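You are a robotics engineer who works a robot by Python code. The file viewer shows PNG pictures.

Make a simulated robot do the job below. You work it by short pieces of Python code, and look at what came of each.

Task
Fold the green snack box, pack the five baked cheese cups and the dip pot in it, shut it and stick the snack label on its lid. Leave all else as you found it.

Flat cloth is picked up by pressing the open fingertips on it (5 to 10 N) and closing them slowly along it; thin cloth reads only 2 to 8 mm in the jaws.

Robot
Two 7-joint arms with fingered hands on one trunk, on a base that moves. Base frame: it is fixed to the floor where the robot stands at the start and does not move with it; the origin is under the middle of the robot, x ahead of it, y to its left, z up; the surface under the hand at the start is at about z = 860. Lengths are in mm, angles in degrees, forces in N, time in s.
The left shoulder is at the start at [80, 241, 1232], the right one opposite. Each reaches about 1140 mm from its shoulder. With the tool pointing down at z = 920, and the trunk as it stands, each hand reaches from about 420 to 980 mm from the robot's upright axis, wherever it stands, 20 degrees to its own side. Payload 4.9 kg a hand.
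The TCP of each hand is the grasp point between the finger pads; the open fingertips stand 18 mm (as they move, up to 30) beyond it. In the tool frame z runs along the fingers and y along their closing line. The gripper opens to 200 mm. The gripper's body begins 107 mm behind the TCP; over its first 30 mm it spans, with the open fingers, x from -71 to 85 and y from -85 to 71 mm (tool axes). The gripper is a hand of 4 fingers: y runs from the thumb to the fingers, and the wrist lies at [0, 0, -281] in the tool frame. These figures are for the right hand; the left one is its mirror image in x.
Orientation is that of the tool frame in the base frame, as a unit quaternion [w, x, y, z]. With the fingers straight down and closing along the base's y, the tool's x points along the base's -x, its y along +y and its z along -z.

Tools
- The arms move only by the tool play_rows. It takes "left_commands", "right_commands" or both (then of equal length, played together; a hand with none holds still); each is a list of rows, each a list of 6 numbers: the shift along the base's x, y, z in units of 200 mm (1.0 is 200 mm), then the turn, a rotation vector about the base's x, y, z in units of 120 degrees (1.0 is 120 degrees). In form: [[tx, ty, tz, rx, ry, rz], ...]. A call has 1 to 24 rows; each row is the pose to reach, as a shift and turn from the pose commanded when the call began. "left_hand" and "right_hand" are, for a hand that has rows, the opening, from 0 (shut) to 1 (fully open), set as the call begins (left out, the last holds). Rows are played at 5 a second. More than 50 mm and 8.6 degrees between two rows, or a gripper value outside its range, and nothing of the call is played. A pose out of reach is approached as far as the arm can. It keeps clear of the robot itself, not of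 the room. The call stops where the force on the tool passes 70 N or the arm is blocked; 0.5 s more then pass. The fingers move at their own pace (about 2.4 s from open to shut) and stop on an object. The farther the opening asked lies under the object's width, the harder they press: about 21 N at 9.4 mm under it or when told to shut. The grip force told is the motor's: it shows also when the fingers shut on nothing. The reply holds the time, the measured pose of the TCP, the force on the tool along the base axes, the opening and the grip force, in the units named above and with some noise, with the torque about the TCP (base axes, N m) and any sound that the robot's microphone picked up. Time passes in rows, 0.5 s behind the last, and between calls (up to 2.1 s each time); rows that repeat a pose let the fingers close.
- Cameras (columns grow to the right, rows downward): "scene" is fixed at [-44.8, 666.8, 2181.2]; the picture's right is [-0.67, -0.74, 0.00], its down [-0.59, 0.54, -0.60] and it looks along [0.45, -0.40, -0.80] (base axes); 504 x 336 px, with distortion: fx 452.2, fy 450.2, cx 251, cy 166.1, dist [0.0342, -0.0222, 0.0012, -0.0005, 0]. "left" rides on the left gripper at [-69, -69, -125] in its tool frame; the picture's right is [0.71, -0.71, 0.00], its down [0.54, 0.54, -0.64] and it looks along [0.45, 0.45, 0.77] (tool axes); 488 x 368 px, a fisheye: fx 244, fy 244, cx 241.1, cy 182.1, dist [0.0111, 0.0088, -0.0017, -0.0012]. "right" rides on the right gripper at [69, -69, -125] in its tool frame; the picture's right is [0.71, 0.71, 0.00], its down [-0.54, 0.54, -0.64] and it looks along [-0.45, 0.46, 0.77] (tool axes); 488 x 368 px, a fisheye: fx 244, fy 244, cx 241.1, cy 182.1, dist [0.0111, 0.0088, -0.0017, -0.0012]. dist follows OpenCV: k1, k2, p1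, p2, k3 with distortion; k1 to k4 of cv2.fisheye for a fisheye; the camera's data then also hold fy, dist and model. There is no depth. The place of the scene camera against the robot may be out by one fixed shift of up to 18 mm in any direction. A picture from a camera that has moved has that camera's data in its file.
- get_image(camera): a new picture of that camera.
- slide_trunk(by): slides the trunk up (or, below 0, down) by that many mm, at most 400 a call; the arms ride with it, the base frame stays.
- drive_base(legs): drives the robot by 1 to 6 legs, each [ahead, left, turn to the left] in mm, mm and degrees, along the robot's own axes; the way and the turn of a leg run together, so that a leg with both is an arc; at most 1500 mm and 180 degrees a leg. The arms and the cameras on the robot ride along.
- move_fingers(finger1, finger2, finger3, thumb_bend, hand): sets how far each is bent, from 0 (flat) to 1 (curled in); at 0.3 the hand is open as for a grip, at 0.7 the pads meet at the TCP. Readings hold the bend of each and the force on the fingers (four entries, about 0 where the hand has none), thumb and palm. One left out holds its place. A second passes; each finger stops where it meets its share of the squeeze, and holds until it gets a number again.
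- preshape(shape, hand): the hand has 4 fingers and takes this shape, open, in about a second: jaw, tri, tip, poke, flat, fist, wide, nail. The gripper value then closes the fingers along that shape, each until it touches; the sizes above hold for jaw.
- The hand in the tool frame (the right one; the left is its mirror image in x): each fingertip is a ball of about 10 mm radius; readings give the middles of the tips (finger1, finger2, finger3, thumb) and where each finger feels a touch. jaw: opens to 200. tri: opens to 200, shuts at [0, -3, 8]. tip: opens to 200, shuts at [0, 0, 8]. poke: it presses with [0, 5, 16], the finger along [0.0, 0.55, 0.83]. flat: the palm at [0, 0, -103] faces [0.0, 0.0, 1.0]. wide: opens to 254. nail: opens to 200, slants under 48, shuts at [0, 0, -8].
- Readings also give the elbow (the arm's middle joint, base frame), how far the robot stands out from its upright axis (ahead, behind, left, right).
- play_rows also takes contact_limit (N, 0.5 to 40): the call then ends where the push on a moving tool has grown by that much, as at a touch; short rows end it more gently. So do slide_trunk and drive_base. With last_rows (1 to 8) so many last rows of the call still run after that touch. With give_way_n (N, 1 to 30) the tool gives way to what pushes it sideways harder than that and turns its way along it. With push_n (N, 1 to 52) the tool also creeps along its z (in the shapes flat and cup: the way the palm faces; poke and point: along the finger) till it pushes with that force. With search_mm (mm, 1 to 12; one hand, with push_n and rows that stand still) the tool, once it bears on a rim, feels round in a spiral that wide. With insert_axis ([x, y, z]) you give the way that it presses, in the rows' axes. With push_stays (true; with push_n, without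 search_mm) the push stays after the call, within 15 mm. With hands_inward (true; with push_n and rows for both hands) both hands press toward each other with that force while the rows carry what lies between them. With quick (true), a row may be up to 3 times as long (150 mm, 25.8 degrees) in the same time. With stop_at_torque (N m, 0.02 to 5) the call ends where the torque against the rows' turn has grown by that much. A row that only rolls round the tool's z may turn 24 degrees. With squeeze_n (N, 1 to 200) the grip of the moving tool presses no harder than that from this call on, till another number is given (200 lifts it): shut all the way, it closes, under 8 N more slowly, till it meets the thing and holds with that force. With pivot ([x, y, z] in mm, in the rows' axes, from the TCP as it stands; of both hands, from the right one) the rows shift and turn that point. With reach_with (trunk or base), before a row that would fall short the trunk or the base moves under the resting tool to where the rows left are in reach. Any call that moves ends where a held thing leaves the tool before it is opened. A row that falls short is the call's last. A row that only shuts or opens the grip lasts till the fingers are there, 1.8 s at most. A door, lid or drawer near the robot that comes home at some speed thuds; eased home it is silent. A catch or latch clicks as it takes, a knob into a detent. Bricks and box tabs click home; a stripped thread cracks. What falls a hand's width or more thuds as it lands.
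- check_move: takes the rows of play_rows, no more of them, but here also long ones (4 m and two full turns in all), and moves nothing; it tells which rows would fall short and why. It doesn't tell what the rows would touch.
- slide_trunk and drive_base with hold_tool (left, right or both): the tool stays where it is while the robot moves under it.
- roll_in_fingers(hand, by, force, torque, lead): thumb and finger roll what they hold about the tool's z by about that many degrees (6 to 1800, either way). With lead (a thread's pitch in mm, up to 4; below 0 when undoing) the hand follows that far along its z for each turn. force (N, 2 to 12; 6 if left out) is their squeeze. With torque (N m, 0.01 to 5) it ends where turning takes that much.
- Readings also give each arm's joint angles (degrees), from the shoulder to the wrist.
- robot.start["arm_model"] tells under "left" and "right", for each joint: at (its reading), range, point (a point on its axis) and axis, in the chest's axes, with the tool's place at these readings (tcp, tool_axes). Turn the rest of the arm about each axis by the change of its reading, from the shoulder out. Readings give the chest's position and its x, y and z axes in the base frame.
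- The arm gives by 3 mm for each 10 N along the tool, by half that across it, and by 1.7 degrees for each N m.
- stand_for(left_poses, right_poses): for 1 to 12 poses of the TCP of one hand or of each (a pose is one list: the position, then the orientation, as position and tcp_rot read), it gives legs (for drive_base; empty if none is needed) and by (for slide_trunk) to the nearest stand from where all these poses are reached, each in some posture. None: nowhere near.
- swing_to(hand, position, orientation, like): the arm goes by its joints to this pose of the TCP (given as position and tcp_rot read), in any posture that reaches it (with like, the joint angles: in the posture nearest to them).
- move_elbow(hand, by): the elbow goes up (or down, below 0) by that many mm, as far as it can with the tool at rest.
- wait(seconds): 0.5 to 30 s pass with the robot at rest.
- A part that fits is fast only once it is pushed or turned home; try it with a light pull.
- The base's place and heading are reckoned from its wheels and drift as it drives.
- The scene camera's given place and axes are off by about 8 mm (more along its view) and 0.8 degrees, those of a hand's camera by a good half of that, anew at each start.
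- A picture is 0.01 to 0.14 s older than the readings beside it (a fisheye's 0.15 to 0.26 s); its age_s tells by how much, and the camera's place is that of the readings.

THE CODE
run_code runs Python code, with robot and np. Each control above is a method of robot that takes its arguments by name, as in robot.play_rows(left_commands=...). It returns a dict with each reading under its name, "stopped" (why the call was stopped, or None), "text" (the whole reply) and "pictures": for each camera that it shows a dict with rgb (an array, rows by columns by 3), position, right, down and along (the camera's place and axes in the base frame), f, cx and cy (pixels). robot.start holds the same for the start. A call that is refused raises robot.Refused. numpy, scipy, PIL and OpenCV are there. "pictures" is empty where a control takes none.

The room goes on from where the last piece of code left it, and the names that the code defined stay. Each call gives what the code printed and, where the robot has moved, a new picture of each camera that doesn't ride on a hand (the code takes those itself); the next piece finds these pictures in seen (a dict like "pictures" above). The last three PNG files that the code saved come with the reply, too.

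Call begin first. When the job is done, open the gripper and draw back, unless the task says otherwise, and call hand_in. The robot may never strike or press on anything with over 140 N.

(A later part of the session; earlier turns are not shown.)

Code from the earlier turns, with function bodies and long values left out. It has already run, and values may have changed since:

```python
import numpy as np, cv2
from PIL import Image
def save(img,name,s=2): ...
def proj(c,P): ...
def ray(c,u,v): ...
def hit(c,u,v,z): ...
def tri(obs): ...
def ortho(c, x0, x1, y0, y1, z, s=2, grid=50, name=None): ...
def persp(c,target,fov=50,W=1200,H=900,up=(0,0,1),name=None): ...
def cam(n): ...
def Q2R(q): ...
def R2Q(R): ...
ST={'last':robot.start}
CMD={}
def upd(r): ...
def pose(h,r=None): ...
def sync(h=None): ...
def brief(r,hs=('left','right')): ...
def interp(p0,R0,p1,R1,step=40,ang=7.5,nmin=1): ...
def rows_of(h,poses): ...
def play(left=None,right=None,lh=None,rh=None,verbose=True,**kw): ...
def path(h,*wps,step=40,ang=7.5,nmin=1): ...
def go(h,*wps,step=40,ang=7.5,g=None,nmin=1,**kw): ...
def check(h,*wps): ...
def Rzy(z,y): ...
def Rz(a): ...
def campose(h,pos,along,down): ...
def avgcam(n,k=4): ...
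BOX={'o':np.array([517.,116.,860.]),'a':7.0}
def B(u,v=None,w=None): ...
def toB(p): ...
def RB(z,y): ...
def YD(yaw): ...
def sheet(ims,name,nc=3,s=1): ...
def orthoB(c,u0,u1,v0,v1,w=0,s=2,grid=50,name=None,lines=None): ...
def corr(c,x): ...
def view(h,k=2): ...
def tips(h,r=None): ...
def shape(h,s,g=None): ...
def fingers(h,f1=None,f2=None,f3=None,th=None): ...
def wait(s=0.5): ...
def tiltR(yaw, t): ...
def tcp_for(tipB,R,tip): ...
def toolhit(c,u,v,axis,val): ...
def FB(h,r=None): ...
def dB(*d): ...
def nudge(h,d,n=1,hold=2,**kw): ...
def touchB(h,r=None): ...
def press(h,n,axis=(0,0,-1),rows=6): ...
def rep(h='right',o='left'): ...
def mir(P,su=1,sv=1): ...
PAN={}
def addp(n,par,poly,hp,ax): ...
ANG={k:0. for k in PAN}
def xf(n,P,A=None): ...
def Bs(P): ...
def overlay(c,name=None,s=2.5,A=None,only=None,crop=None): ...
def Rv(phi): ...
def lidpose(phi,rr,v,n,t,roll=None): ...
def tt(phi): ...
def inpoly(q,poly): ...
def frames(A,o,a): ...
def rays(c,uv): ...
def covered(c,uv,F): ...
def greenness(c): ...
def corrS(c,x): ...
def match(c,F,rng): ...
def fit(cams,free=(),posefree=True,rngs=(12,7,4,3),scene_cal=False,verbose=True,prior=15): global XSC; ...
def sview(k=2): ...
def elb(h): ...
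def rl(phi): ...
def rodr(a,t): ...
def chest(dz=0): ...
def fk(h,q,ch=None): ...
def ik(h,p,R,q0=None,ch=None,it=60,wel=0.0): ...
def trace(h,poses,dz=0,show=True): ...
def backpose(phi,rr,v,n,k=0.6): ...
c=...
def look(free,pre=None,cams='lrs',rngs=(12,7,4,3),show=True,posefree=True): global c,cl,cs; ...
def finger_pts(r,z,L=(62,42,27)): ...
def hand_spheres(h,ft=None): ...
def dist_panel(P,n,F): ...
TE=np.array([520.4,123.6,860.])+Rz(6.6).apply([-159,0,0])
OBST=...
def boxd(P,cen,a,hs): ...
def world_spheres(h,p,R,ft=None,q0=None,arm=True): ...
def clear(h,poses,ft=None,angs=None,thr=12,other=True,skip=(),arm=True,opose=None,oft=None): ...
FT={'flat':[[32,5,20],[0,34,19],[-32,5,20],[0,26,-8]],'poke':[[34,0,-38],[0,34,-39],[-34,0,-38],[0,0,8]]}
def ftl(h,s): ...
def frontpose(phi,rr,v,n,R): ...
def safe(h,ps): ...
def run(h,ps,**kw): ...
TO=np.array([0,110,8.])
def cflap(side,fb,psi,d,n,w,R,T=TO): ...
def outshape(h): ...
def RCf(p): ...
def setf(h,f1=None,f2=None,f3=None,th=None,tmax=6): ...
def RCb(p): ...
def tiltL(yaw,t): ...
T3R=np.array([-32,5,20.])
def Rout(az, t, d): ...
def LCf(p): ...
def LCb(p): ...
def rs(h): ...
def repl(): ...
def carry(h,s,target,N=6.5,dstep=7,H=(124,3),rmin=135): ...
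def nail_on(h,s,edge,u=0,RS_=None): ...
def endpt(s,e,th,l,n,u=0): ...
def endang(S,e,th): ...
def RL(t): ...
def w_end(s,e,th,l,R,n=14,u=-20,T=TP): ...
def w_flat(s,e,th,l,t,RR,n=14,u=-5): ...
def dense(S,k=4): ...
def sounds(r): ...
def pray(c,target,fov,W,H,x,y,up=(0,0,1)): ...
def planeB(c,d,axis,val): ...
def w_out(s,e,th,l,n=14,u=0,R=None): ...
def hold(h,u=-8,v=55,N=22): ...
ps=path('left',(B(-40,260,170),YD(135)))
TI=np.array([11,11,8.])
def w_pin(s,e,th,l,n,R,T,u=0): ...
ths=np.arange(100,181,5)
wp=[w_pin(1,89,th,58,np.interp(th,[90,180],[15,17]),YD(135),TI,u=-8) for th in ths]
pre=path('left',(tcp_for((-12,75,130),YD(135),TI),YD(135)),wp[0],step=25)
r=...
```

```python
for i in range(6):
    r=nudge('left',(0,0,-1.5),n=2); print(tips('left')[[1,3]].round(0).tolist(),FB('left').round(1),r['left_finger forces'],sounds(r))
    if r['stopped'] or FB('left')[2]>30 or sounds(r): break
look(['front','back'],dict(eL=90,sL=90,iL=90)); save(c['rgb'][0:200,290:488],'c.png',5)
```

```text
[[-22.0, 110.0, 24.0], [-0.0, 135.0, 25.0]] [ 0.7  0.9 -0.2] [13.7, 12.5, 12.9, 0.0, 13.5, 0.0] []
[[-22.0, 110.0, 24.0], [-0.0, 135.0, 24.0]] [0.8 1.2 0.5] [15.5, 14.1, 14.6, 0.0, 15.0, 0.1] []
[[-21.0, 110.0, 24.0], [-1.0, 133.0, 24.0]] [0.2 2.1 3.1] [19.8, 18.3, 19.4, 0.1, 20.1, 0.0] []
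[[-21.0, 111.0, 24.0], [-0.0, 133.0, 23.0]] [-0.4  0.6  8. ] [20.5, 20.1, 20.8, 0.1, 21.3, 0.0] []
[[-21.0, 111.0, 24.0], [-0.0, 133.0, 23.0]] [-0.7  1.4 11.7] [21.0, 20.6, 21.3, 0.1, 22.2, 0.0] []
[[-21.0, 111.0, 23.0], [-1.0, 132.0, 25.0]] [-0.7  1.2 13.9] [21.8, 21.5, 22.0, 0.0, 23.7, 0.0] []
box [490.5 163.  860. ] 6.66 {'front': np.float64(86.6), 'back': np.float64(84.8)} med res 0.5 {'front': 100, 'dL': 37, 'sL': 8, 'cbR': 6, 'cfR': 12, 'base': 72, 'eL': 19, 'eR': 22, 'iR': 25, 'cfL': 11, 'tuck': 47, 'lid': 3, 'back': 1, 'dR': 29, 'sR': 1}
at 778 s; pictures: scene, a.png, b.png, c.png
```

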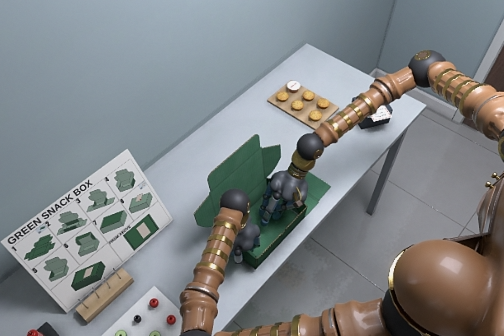

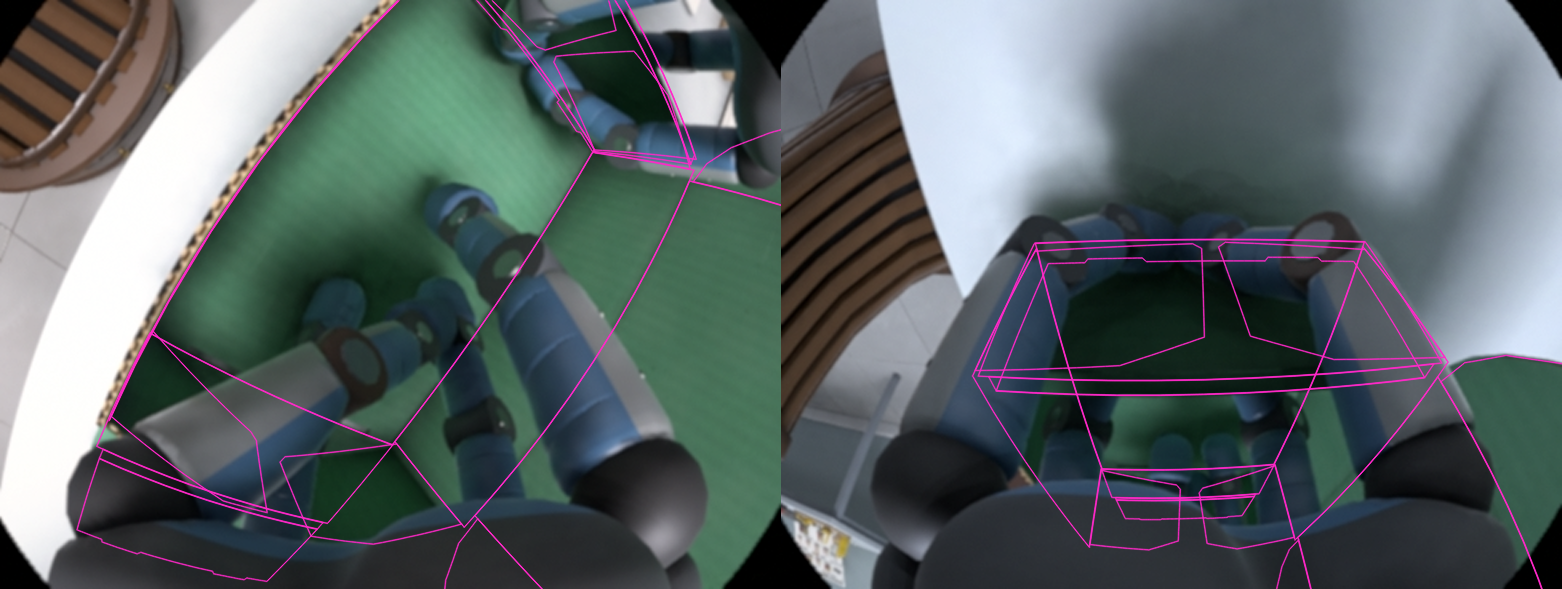

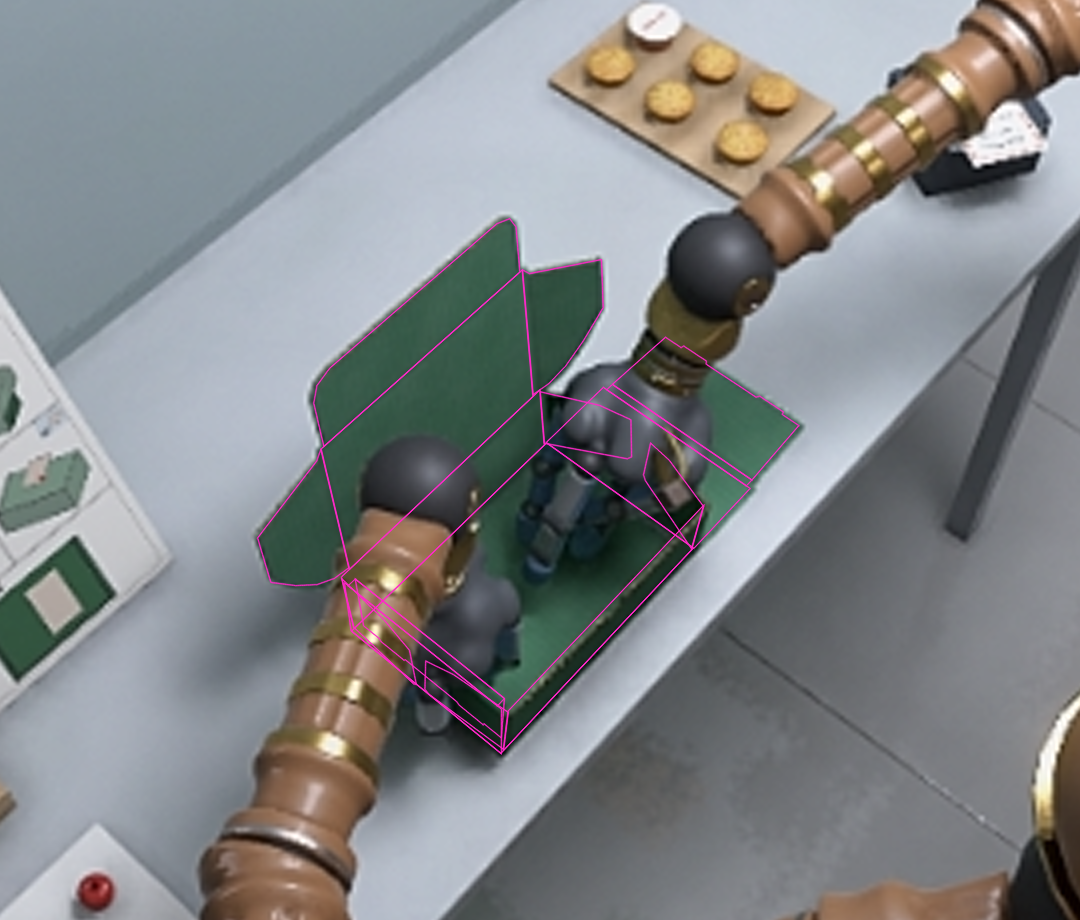

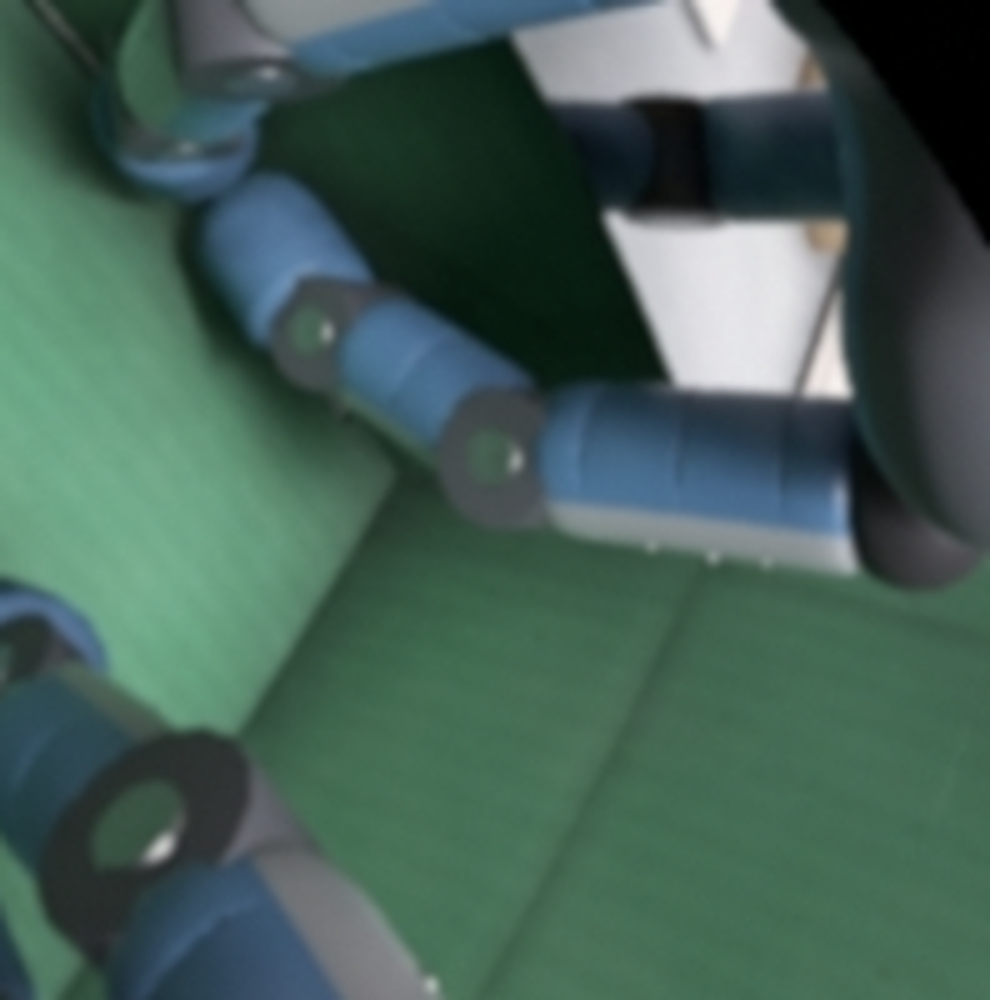

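```python
r=nudge('left',(0,0,5),n=3,squeeze_n=8); print(FB('left').round(1),r['left_finger forces'])
sync('right'); nudge('right',(0,0,25),n=3,hold=0); rs('right')
# camera toward the left end's inside
cands=[]
for pos,tgt in [((-45,-10,150),(-10,118,-25)),((-30,-30,140),(0,118,-10)),((-60,-20,130),(-20,118,0))]:
    al=B(tgt)-B(pos); W=campose('right',B(pos),al,(0,0,1)); print(toB(W[0]).round(0),Rz(-BOX['a']).apply(W[1].as_matrix().T).round(2).tolist()); clear('right',[W],thr=10); cands.append(W)
```

```text
[0.6 2.  1.8] [9.6, 9.3, 9.2, 0.0, 10.8, 0.0]
!! off by 7.8 right
[-21.  78.  20.] [[-0.87, -0.49, 0.03], [-0.5, 0.87, -0.03], [-0.01, -0.05, -1.0]]
right n 1 joint margin (29, 0) | other-wrist -67@0, other-palm -64@0, other-neck -41@0, other-f3m -28@0, other-thT -24@0, other-thd -22@0, other-f3d -22@0, other-f3p -18@0, other-fore -18@0, other-f2p -17@0, other-f2d -15@0, other-f2m -14@0, eL-f2p -13@0, sL-f2p -12@0, table-f2T -12@0, table-f3T -12@0
[-8. 76. 24.] [[-0.83, -0.55, -0.06], [-0.55, 0.83, 0.06], [0.02, 0.09, -1.0]]
right n 1 joint margin (28, 0) | other-palm -52@0, other-wrist -29@0, other-f3m -24@0, other-f2d -24@0, other-f3p -23@0, other-f2p -23@0, other-thT -21@0, other-f3d -20@0, other-f2m -18@0, other-f2T -14@0, other-neck -13@0, other-thd -10@0, iL-f2m -10@0, base-f1T -9@0, base-f2T -7@0, base-f3T -7@0
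[-28.  89.  20.] [[-0.87, -0.48, -0.1], [-0.48, 0.87, 0.1], [0.04, 0.13, -0.99]]
right n 1 joint margin (26, 0) | other-palm -58@0, other-thd -26@0, other-f3d -26@0, other-wrist -24@0, other-f3p -21@0, other-f2p -21@0, other-neck -20@0, other-thm -20@0, other-f3m -20@0, other-thT -16@0, other-f3T -12@0, table-f1T -12@0, sL-f2p -12@0, cfL-f2m -12@0, eL-f2m -12@0, base-f2T -10@0
at 781 s; pictures: scene
```

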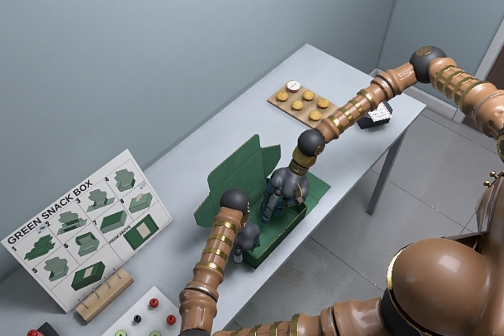

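```python
R=RB([-0.12,0.62,-0.77],[1,0.25,0]); W=(tcp_for((-5,-20,45),R,T3R),R)
ps=path('right',W); res=clear('right',ps,thr=15)
run('right',ps); v=view('right',8); VR=v
print(toB(v['position']))
persp(v,B(-20,118,25),fov=50,W=1300,H=900,name='a.png')
im=persp(v,B(-40,118,8),fov=22,W=1200,H=800).astype(float); im=np.clip((im/255)**0.6*330-30,0,255).astype(np.uint8); Image.fromarray(im).save('b.png')
```

```text
right n 3 joint margin (33, 0) | 
[-78.89882434 -48.9025802  216.57968408]
at 783 s; pictures: scene, a.png, b.png
```

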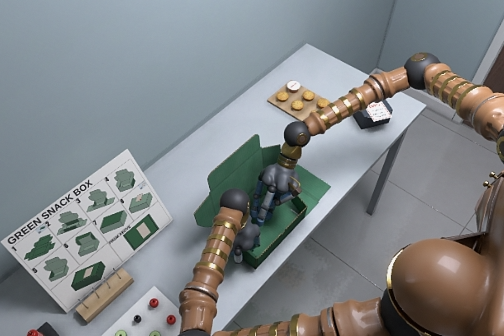

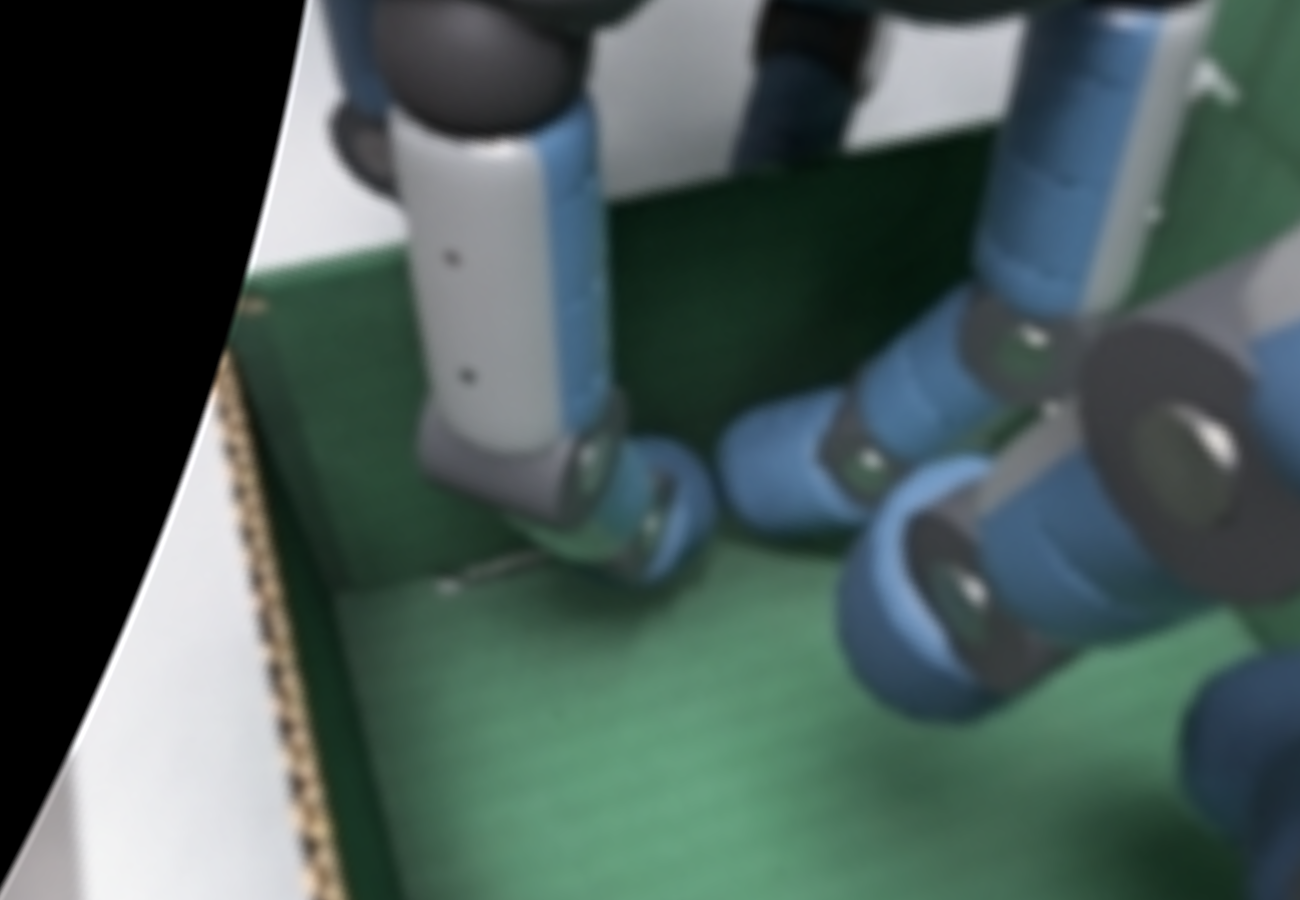

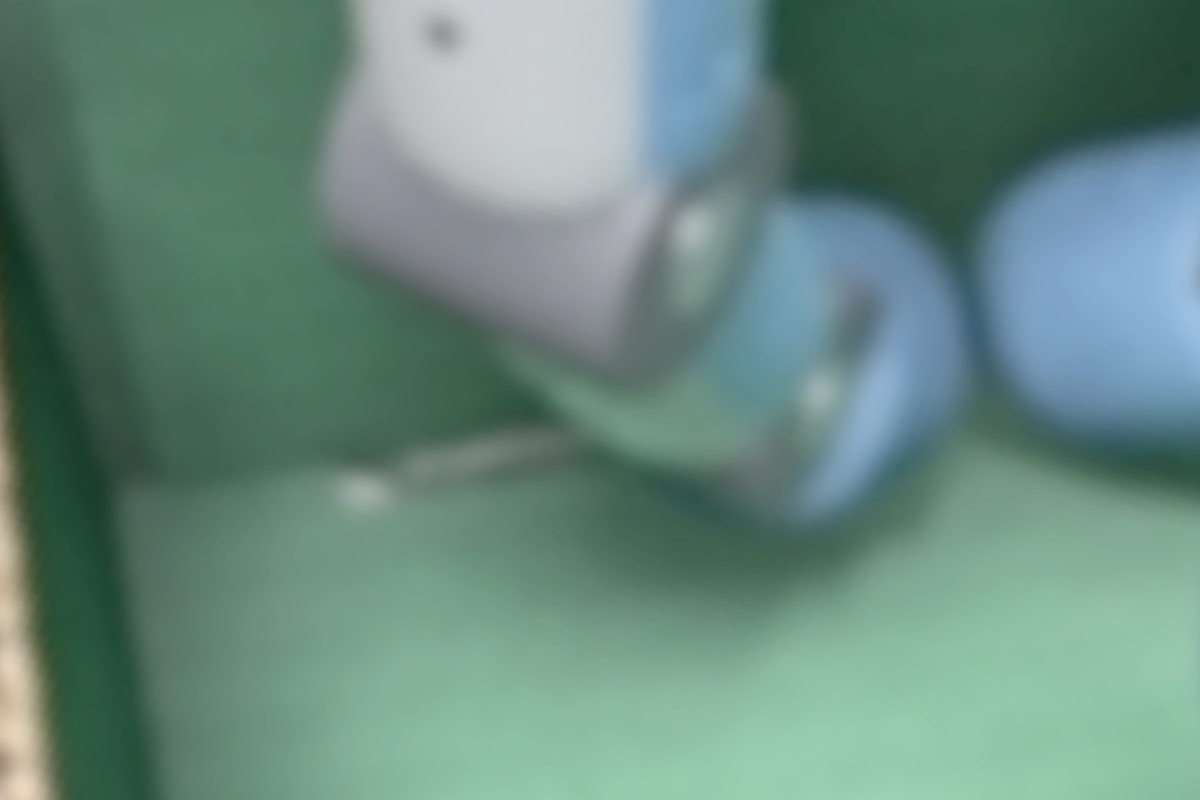

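```python
r=play(left=[CMD['left']]*8,lh=0.22,verbose=False); print(tips('left').round(0).tolist(),FB('left').round(1),r['left_finger forces'],touchB('left'),sounds(r))
v=view('right',6); persp(v,B(-20,118,25),fov=50,W=1300,H=900,name='a.png')
```

```text
[[-33.0, 148.0, 21.0], [-32.0, 102.0, 22.0], [12.0, 102.0, 21.0], [12.0, 147.0, 22.0]] [-0.4 -0.3  0.8] [0.1, 0.4, 0.1, 0.0, 0.1, 0.0] [None, array([-32.5, 111.7,  19.5]), None, None] []
at 787 s; pictures: scene, a.png
```

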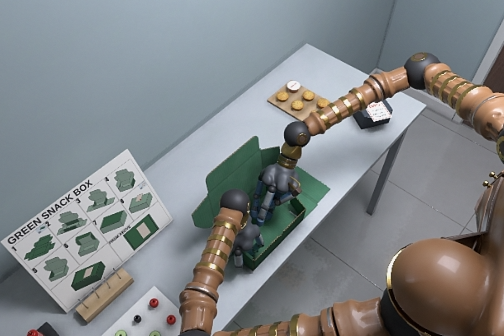

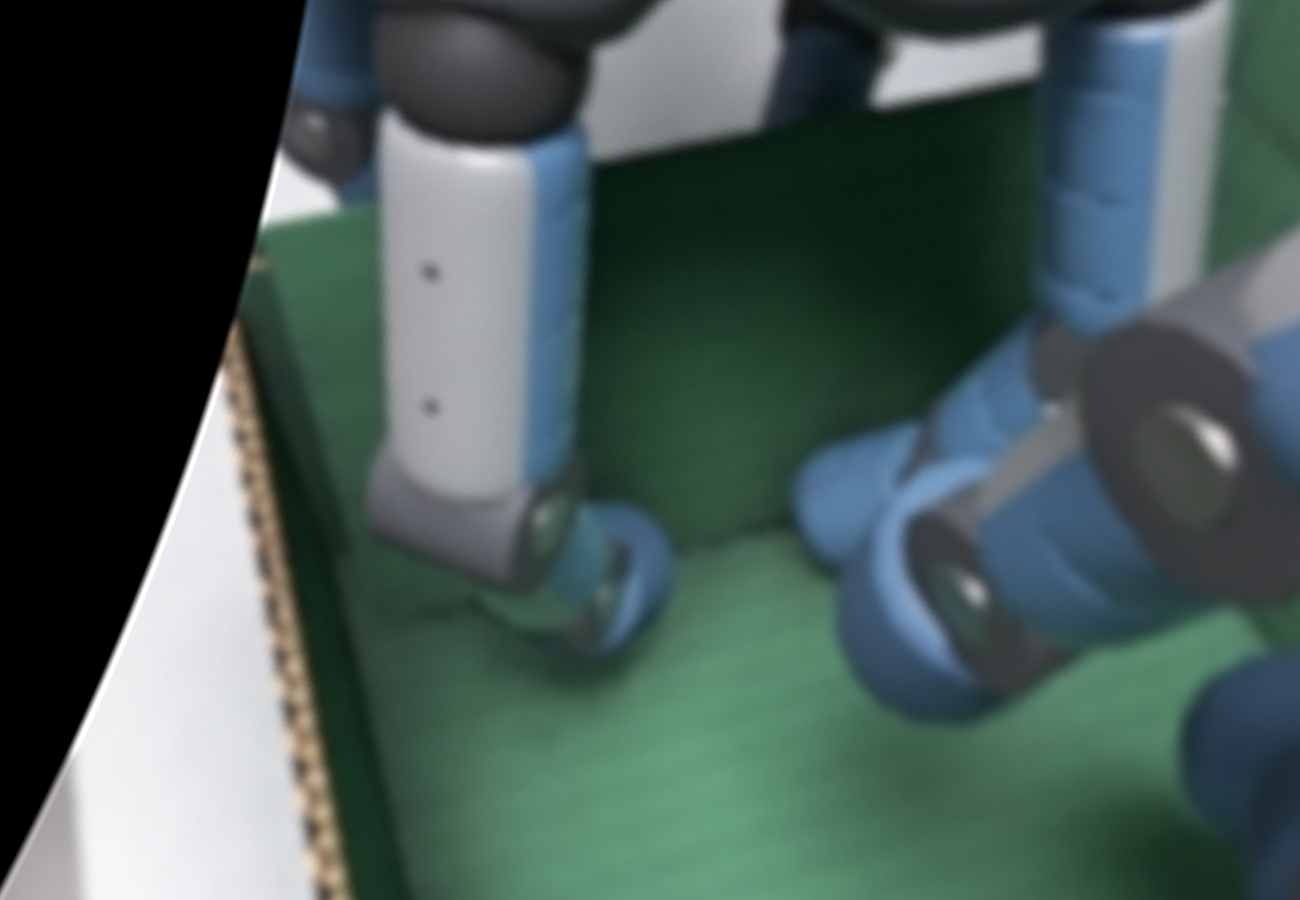

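```python
ANG.update(eL=88,sL=85,iL=85)
run('right',path('right',(CMD['right'][0]+dB(-20,-70,110),CMD['right'][1])))
nudge('left',(20,0,0),n=4)
r=play(left=[CMD['left']]*14,lh=0.0,squeeze_n=3,verbose=False); print(tips('left').round(0).tolist(),FB('left').round(1),r['left_finger forces'],touchB('left'),sounds(r))
run('right',path('right',(B(-130,-150,170),YD(-60))))
shape('right','jaw'); setf('right',0.65,0.3,0.65,0.65); rs('right')
look(['front','back','cbR','cfR'],dict(eL=90,sL=90,iL=90)); print(tips('left').round(0).tolist(),touchB('left'),ST['last']['left_finger forces'])
```

```text
[[-10.0, 143.0, 21.0], [-9.0, 107.0, 20.0], [27.0, 106.0, 21.0], [26.0, 142.0, 20.0]] [-0.   0.3  0. ] [0.3, 0.5, 0.6, 0.0, 1.0, 0.0] [array([-10.4, 134. ,  21.1]), array([ -8.3, 115.6,  19.1]), array([ 26.8, 115.1,  19.5]), array([ 24.9, 132.9,  20. ])] []
right tips [[22.0, -0.0, 9.0], [-0.0, 110.0, 8.0], [-22.0, 1.0, 8.0], [0.0, -22.0, 8.0]]
box [498.2 168.4 860. ] 4.02 {'front': np.float64(85.9), 'back': np.float64(84.7), 'cbR': np.float64(64.8), 'cfR': np.float64(70.0)} med res 0.43 {'front': 84, 'dL': 38, 'sL': 16, 'iR': 38, 'cfL': 20, 'cbR': 16, 'tuck': 61, 'base': 77, 'eR': 32, 'eL': 37, 'lid': 3, 'back': 2, 'cbL': 2, 'dR': 47, 'sR': 3, 'cfR': 2}
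[[-21.0, 137.0, 20.0], [-18.0, 104.0, 20.0], [11.0, 104.0, 22.0], [11.0, 137.0, 20.0]] [array([-21.8, 127.3,  20.7]), array([-18.5, 112.8,  19.3]), array([ 12.8, 113. ,  20.1]), array([ 11.7, 127.1,  20.2])] [0.8, 0.8, 0.3, 0.0, 0.8, 0.0]
at 801 s; pictures: scene, a.png, b.png
```

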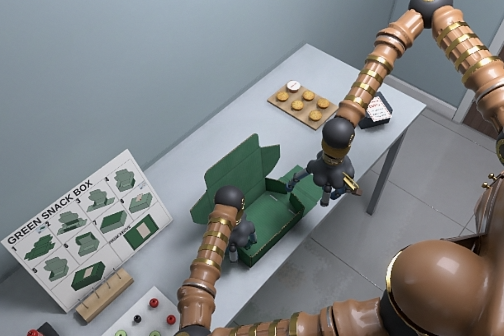

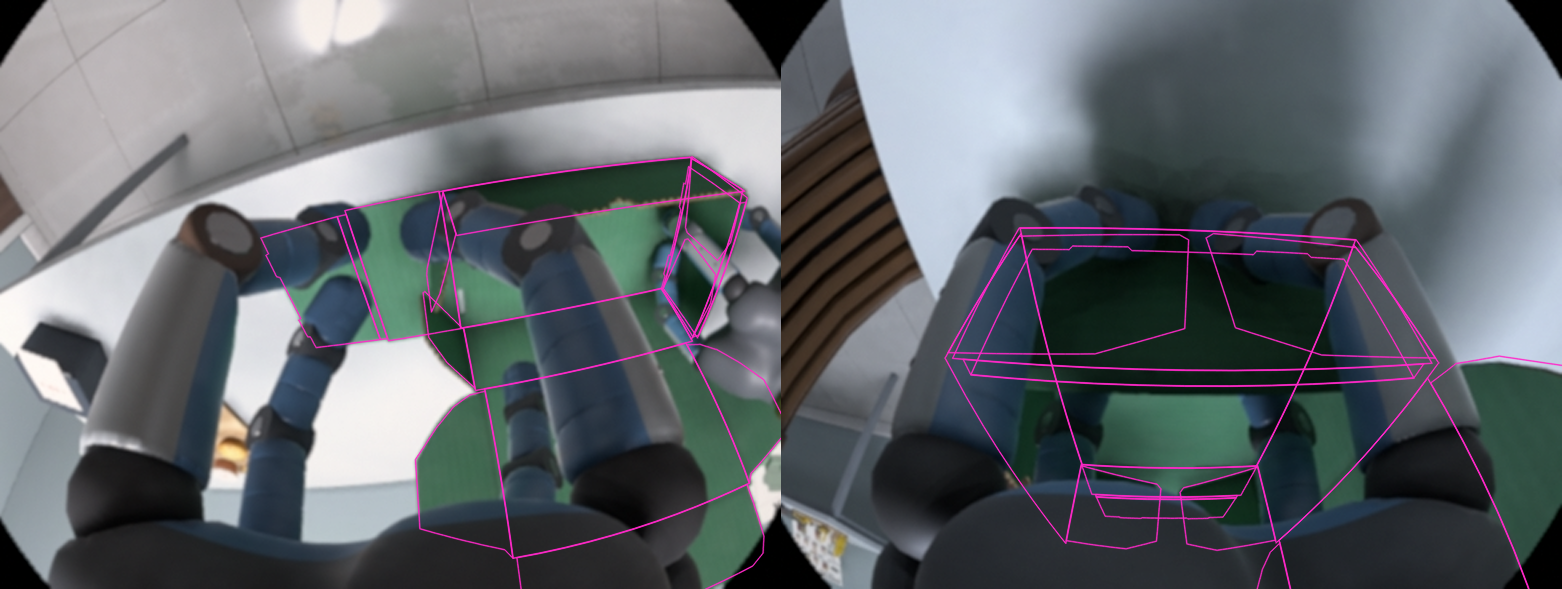

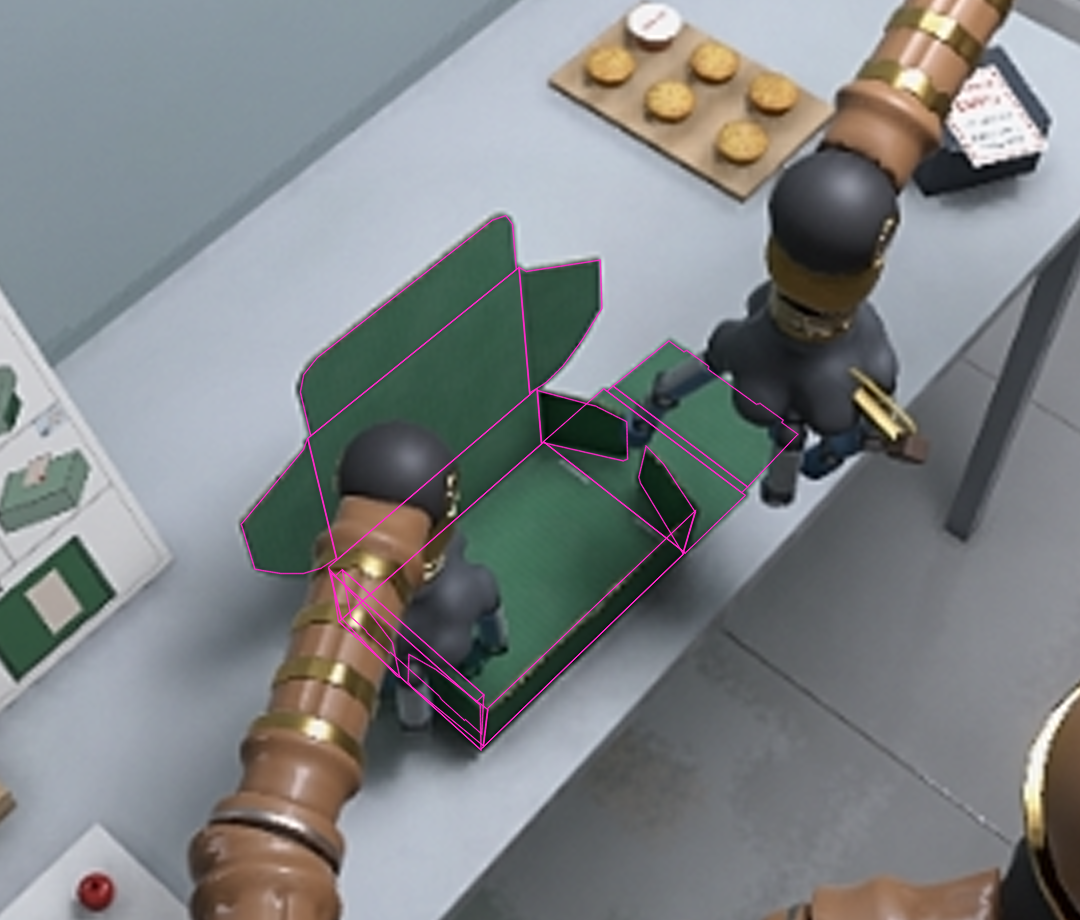

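```python
import inspect
print(PAN); print(FT); print(OBST); print(TE)
cl=view('left'); cr=view('right'); cs=sview()
save(cl['rgb'],'a.png',2); save(cr['rgb'],'b.png',2); save(cs['rgb'],'c.png',2)
```

```text
{'base': {'par': None, 'poly': array([[ -81.5, -124. ,    0. ],
       [ -81.5,  124. ,    0. ],
       [  81.5,  124. ,    0. ],
       [  81.5, -124. ,    0. ]]), 'hp': array([0., 0., 0.]), 'ax': array([1., 0., 0.])}, 'back': {'par': 'base', 'poly': array([[  81.5, -121. ,    0. ],
       [  81.5,  121. ,    0. ],
       [ 159.5,  121. ,    0. ],
       [ 159.5, -121. ,    0. ]]), 'hp': array([81.5,  0. ,  0. ]), 'ax': array([ 0., -1.,  0.])}, 'front': {'par': 'base', 'poly': array([[ -81.5, -121. ,    0. ],
       [ -81.5,  121. ,    0. ],
       [-159.5,  121. ,    0. ],
       [-159.5, -121. ,    0. ]]), 'hp': array([-81.5,   0. ,   0. ]), 'ax': array([0., 1., 0.])}, 'lid': {'par': 'back', 'poly': array([[ 159.5, -112. ,    0. ],
       [ 159.5,  112. ,    0. ],
       [ 319. ,  112. ,    0. ],
       [ 319. , -112. ,    0. ]]), 'hp': array([159.5,   0. ,   0. ]), 'ax': array([ 0., -1.,  0.])}, 'tuck': {'par': 'lid', 'poly': array([[ 319., -109.,    0.],
       [ 319.,  109.,    0.],
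       [ 370.,  109.,    0.],
       [ 384.,  103.,    0.],
       [ 390.,   89.,    0.],
       [ 390.,  -89.,    0.],
       [ 384., -103.,    0.],
       [ 370., -109.,    0.]]), 'hp': array([319.,   0.,   0.]), 'ax': array([ 0., -1.,  0.])}, 'cbL': {'par': 'back', 'poly': array([[ 84., 121.,   0.],
       [ 84., 196.,   0.],
       [ 88., 200.,   0.],
       [141., 200.,   0.],
       [153., 173.,   0.],
       [157., 121.,   0.]]), 'hp': array([  0., 121.,   0.]), 'ax': array([1., 0., 0.])}, 'cfL': {'par': 'front', 'poly': array([[ -84.,  121.,    0.],
       [ -84.,  196.,    0.],
       [ -88.,  200.,    0.],
       [-141.,  200.,    0.],
       [-153.,  173.,    0.],
       [-157.,  121.,    0.]]), 'hp': array([  0., 121.,   0.]), 'ax': array([1., 0., 0.])}, 'dL': {'par': 'lid', 'poly': array([[162., 112.,   0.],
       [166., 128.,   0.],
       [178., 145.,   0.],
       [200., 164.,   0.],
       [229., 184.,   0.],
       [288., 184.,   0.],
       [311., 118.,   0.],
       [319., 112.,   0.]]), 'hp': array([  0., 112.,   0.]), 'ax': array([1., 0., 0.])}, 'eL': {'par': 'base', 'poly': array([[-82., 124.,   0.],
       [ 82., 124.,   0.],
       [ 82., 204.,   0.],
       [-82., 204.,   0.]]), 'hp': array([  0., 124.,   0.]), 'ax': array([1., 0., 0.])}, 'sL': {'par': 'eL', 'poly': array([[-78., 204.,   0.],
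       [ 78., 204.,   0.],
       [ 78., 212.,   0.],
       [-78., 212.,   0.]]), 'hp': array([  0., 204.,   0.]), 'ax': array([1., 0., 0.])}, 'iL': {'par': 'sL', 'poly': array([[-78., 212.,   0.],
       [ 78., 212.,   0.],
       [ 75., 286.,   0.],
       [ 57., 286.,   0.],
       [ 56., 289.,   0.],
       [ 30., 289.,   0.],
       [ 28., 286.,   0.],
       [-28., 286.,   0.],
       [-30., 289.,   0.],
       [-56., 289.,   0.],
       [-57., 286.,   0.],
       [-75., 286.,   0.]]), 'hp': array([  0., 212.,   0.]), 'ax': array([1., 0., 0.])}, 'cbR': {'par': 'back', 'poly': array([[  84., -121.,    0.],
       [  84., -196.,    0.],
       [  88., -200.,    0.],
       [ 141., -200.,    0.],
       [ 153., -173.,    0.],
       [ 157., -121.,    0.]]), 'hp': array([   0., -121.,    0.]), 'ax': array([-1.,  0.,  0.])}, 'cfR': {'par': 'front', 'poly': array([[ -84., -121.,    0.],
       [ -84., -196.,    0.],
       [ -88., -200.,    0.],
       [-141., -200.,    0.],
       [-153., -173.,    0.],
       [-157., -121.,    0.]]), 'hp': array([   0., -121.,    0.]), 'ax': array([-1.,  0.,  0.])}, 'dR': {'par': 'lid', 'poly': array([[ 162., -112.,    0.],
       [ 166., -128.,    0.],
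       [ 178., -145.,    0.],
       [ 200., -164.,    0.],
       [ 229., -184.,    0.],
       [ 288., -184.,    0.],
       [ 311., -118.,    0.],
       [ 319., -112.,    0.]]), 'hp': array([   0., -112.,    0.]), 'ax': array([-1.,  0.,  0.])}, 'eR': {'par': 'base', 'poly': array([[ -82., -124.,    0.],
       [  82., -124.,    0.],
       [  82., -204.,    0.],
       [ -82., -204.,    0.]]), 'hp': array([   0., -124.,    0.]), 'ax': array([-1.,  0.,  0.])}, 'sR': {'par': 'eR', 'poly': array([[ -78., -204.,    0.],
       [  78., -204.,    0.],
       [  78., -212.,    0.],
       [ -78., -212.,    0.]]), 'hp': array([   0., -204.,    0.]), 'ax': array([-1.,  0.,  0.])}, 'iR': {'par': 'sR', 'poly': array([[ -78., -212.,    0.],
       [  78., -212.,    0.],
       [  75., -286.,    0.],
       [  57., -286.,    0.],
       [  56., -289.,    0.],
       [  30., -289.,    0.],
       [  28., -286.,    0.],
       [ -28., -286.,    0.],
       [ -30., -289.,    0.],
       [ -56., -289.,    0.],
       [ -57., -286.,    0.],
       [ -75., -286.,    0.]]), 'hp': array([   0., -212.,    0.]), 'ax': array([-1.,  0.,  0.])}}
{'flat': [[32, 5, 20], [0, 34, 19], [-32, 5, 20], [0, 26, -8]], 'poke': [[34, 0, -38], [0, 34, -39], [-34, 0, -38], [0, 0, 8]], 'out': [[22, 0, 8], [0, 110, 8], [-22, 0, 8], [0, -22, 8]]}
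{'cups': ((790, -348, 860), 6.6, (128, 80, 50)), 'label': ((570, -520, 860), -25, (85, 70, 85)), 'beads': ((460.6, 664.6, 860), 6.6, (62, 108, 34)), 'pins': ((630, 670, 860), 6.6, (8, 68, 110)), 'tray': ((460.6, 664.6, 860), 6.6, (84, 130, 5)), 'block': ((630, 670, 860), 6.6, (27, 86, 27))}
[362.45373027 105.32499307 860.        ]
at 802 s; pictures: scene, a.png, b.png, c.png
```

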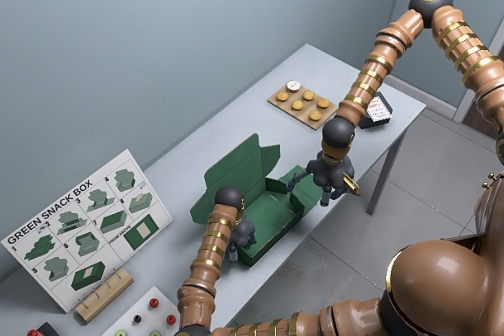

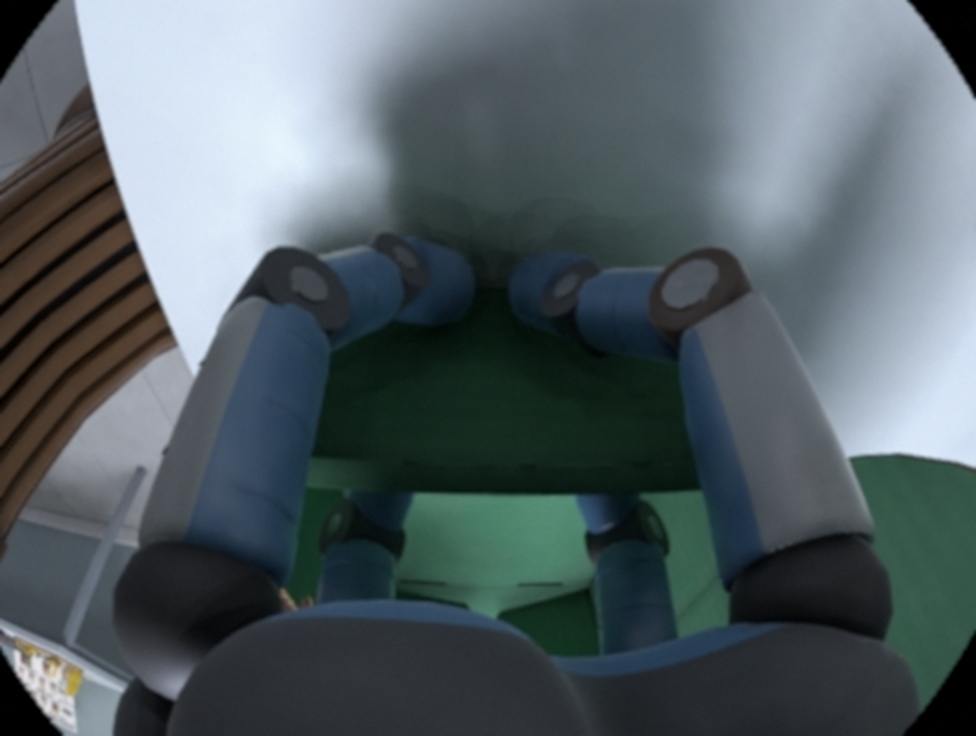

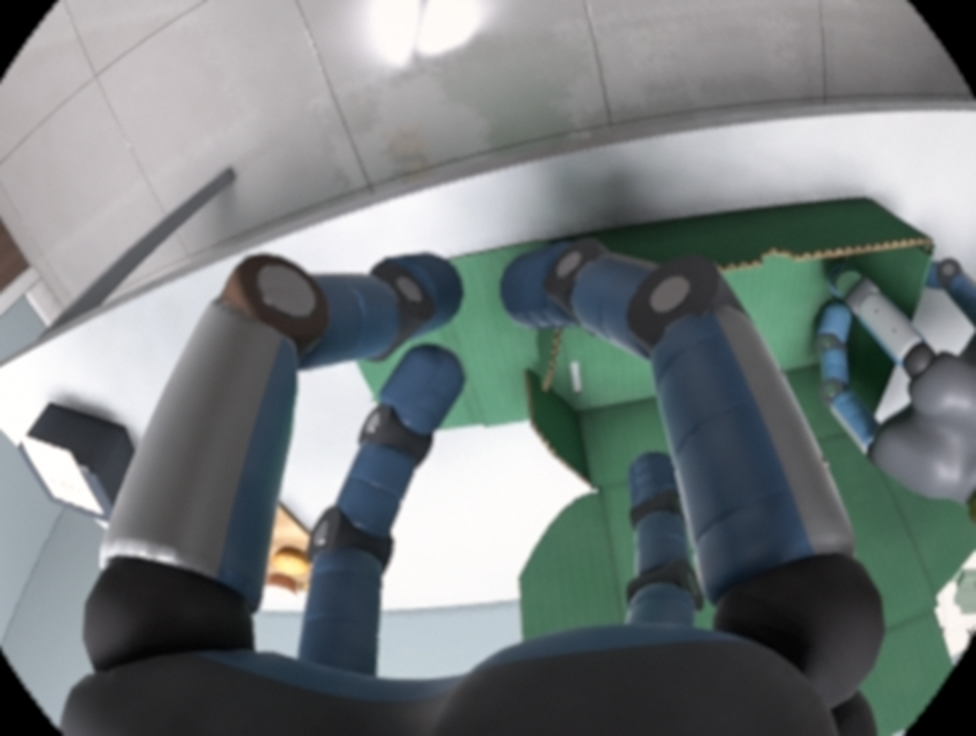

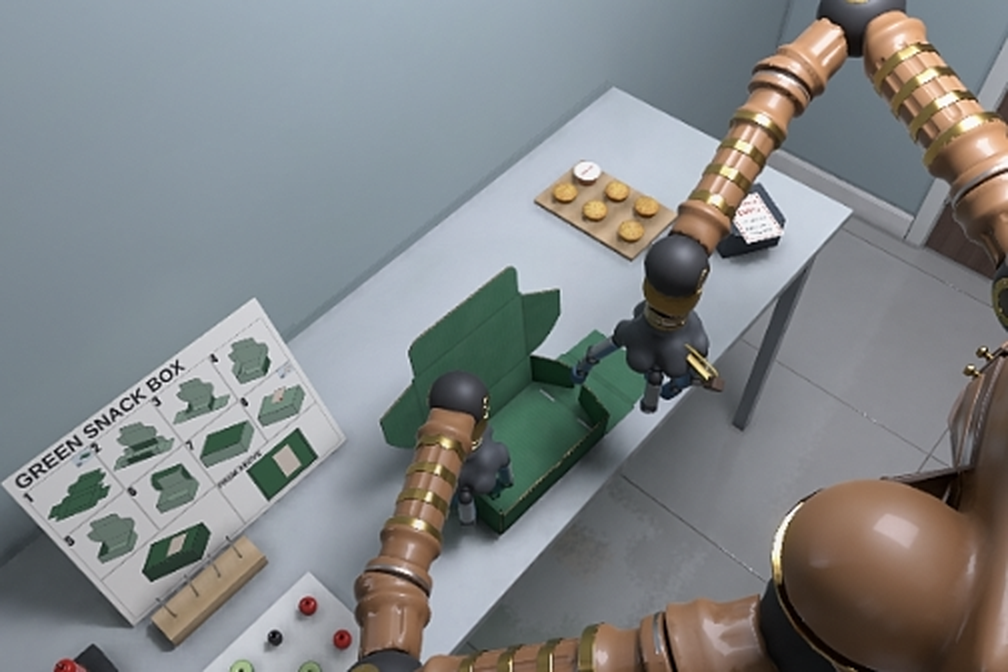

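```python
r=play(left=[CMD['left']]*8,lh=0,squeeze_n=8,verbose=False); print(sounds(r))
wait(1); print(tips('left').round(1),touchB('left'),FB('left').round(1))
for az,t in [(30,35),(45,30),(60,30),(30,25),(20,30),(45,40)]:
    R=Rout(az,t,(0,1,0))
    ps=path('right',(tcp_for((-90,60,170),R,TO),R),(tcp_for((-60,121,130),R,TO),R),(tcp_for((-60,121,92),R,TO),R))
    print(az,t,end=' '); clear('right',ps,ft=ftl('right','out'))
```

```text
[]
[[-17.6 133.6  20.9]
 [-15.5 107.1  19.6]
 [  7.7 107.7  21.3]
 [  8.2 133.1  20.9]] [array([-17.2, 125.1,  20.9]), array([-15.3, 115.2,  19.9]), array([  7.6, 116. ,  22.7]), array([  8.1, 125.1,  20.2])] [-0.   0.1 -0.1]
30 35 right n 8 joint margin (8, 2) | other-f2T -13@5, other-f2d -12@6, other-f2m -5@6, sL-f2T -4@7, eL-f2T -1@7, iL-f2T 0@7, sL-f2d 4@7, cfL-f2T 4@7, iL-f2d 7@7, table-thT 8@7, eL-f2d 9@7
45 30 right n 8 joint margin (8, 2) | other-f2d -15@6, other-f2T -13@5, other-f2m -12@6, sL-f2T -4@7, eL-f2T -1@7, iL-f2T 0@7, cfL-f2T 4@7, sL-f2d 5@7, front-f3m 5@7, front-f3d 7@7, iL-f2d 8@7, eL-f2d 10@7, front-f3T 12@6
60 30 right n 9 joint margin (10, 2) | other-f2d -18@7, other-f2m -16@7, other-f2T -13@6, front-f3T -10@7, front-f3d -9@8, sL-f2T -4@8, front-f3m -2@8, eL-f2T -1@8, iL-f2T 0@8, cfL-f2T 4@8, sL-f2d 5@8, iL-f2d 8@8, front-f3p 8@8, eL-f2d 11@8
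30 25 right n 8 joint margin (9, 2) | other-f2d -14@6, other-f2T -13@5, other-f2m -10@6, sL-f2T -4@7, eL-f2T -1@7, iL-f2T 0@7, cfL-f2T 4@7, sL-f2d 6@7, iL-f2d 8@7, eL-f2d 10@7
20 30 right n 8 joint margin (9, 2) | other-f2T -13@5, other-f2d -12@6, other-f2m -5@6, sL-f2T -4@7, eL-f2T -1@7, iL-f2T 0@7, cfL-f2T 4@7, sL-f2d 5@7, iL-f2d 8@7, eL-f2d 9@7
45 40 right n 9 joint margin (7, 3) | other-f2d -13@7, other-f2T -13@6, other-f2m -7@7, sL-f2T -4@8, table-thT -3@8, table-thd -1@8, eL-f2T -1@8, front-f3m -0@7, iL-f2T 0@8, front-f3d 0@7, sL-f2d 3@8, cfL-f2T 4@8, front-f3T 5@7, iL-f2d 6@8, front-f3p 8@8, table-thm 9@8
at 805 s; pictures: scene
```

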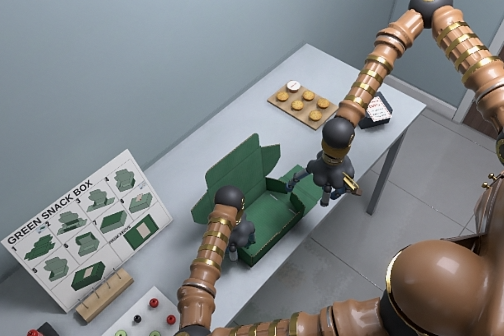

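```python
BOX['o']=B(0,-2.8,0)
R=Rout(20,30,(0,1,0)); Rp=R
ps=path('right',(tcp_for((-120,40,160),R,TO),R),(tcp_for((-115,121,104),R,TO),R),(tcp_for((-62,121,102),R,TO),R))
clear('right',ps,ft=ftl('right','out'),oft=ST['last']['left_fingertips'])
print(safe('right',ps))
```

```text
right n 10 joint margin (6, 2) | sL-f2T 6@9, other-f2m 9@9, eL-f2T 9@9, other-f2d 9@9, other-f2T 9@9, iL-f2T 10@9
True
at 805 s; pictures: scene
```

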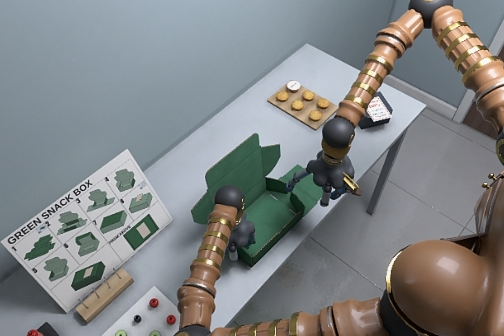

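```python
run('right',ps); rs('right')
print(tips('right').round(1),elb('right'))
c=view('right'); cl=view('left'); cs=sview()
sheet([overlay(c,s=1.6),overlay(cl,s=1.6)],'a.png',2); save(c['rgb'],'b.png',2.5)
```

```text
[[-159.7  107.9   47.9]
 [ -62.6  119.4  104. ]
 [-143.9   65.4   48.4]
 [-170.    80.8   37.6]] [ -77. -287.  445.]
at 810 s; pictures: scene, a.png, b.png
```

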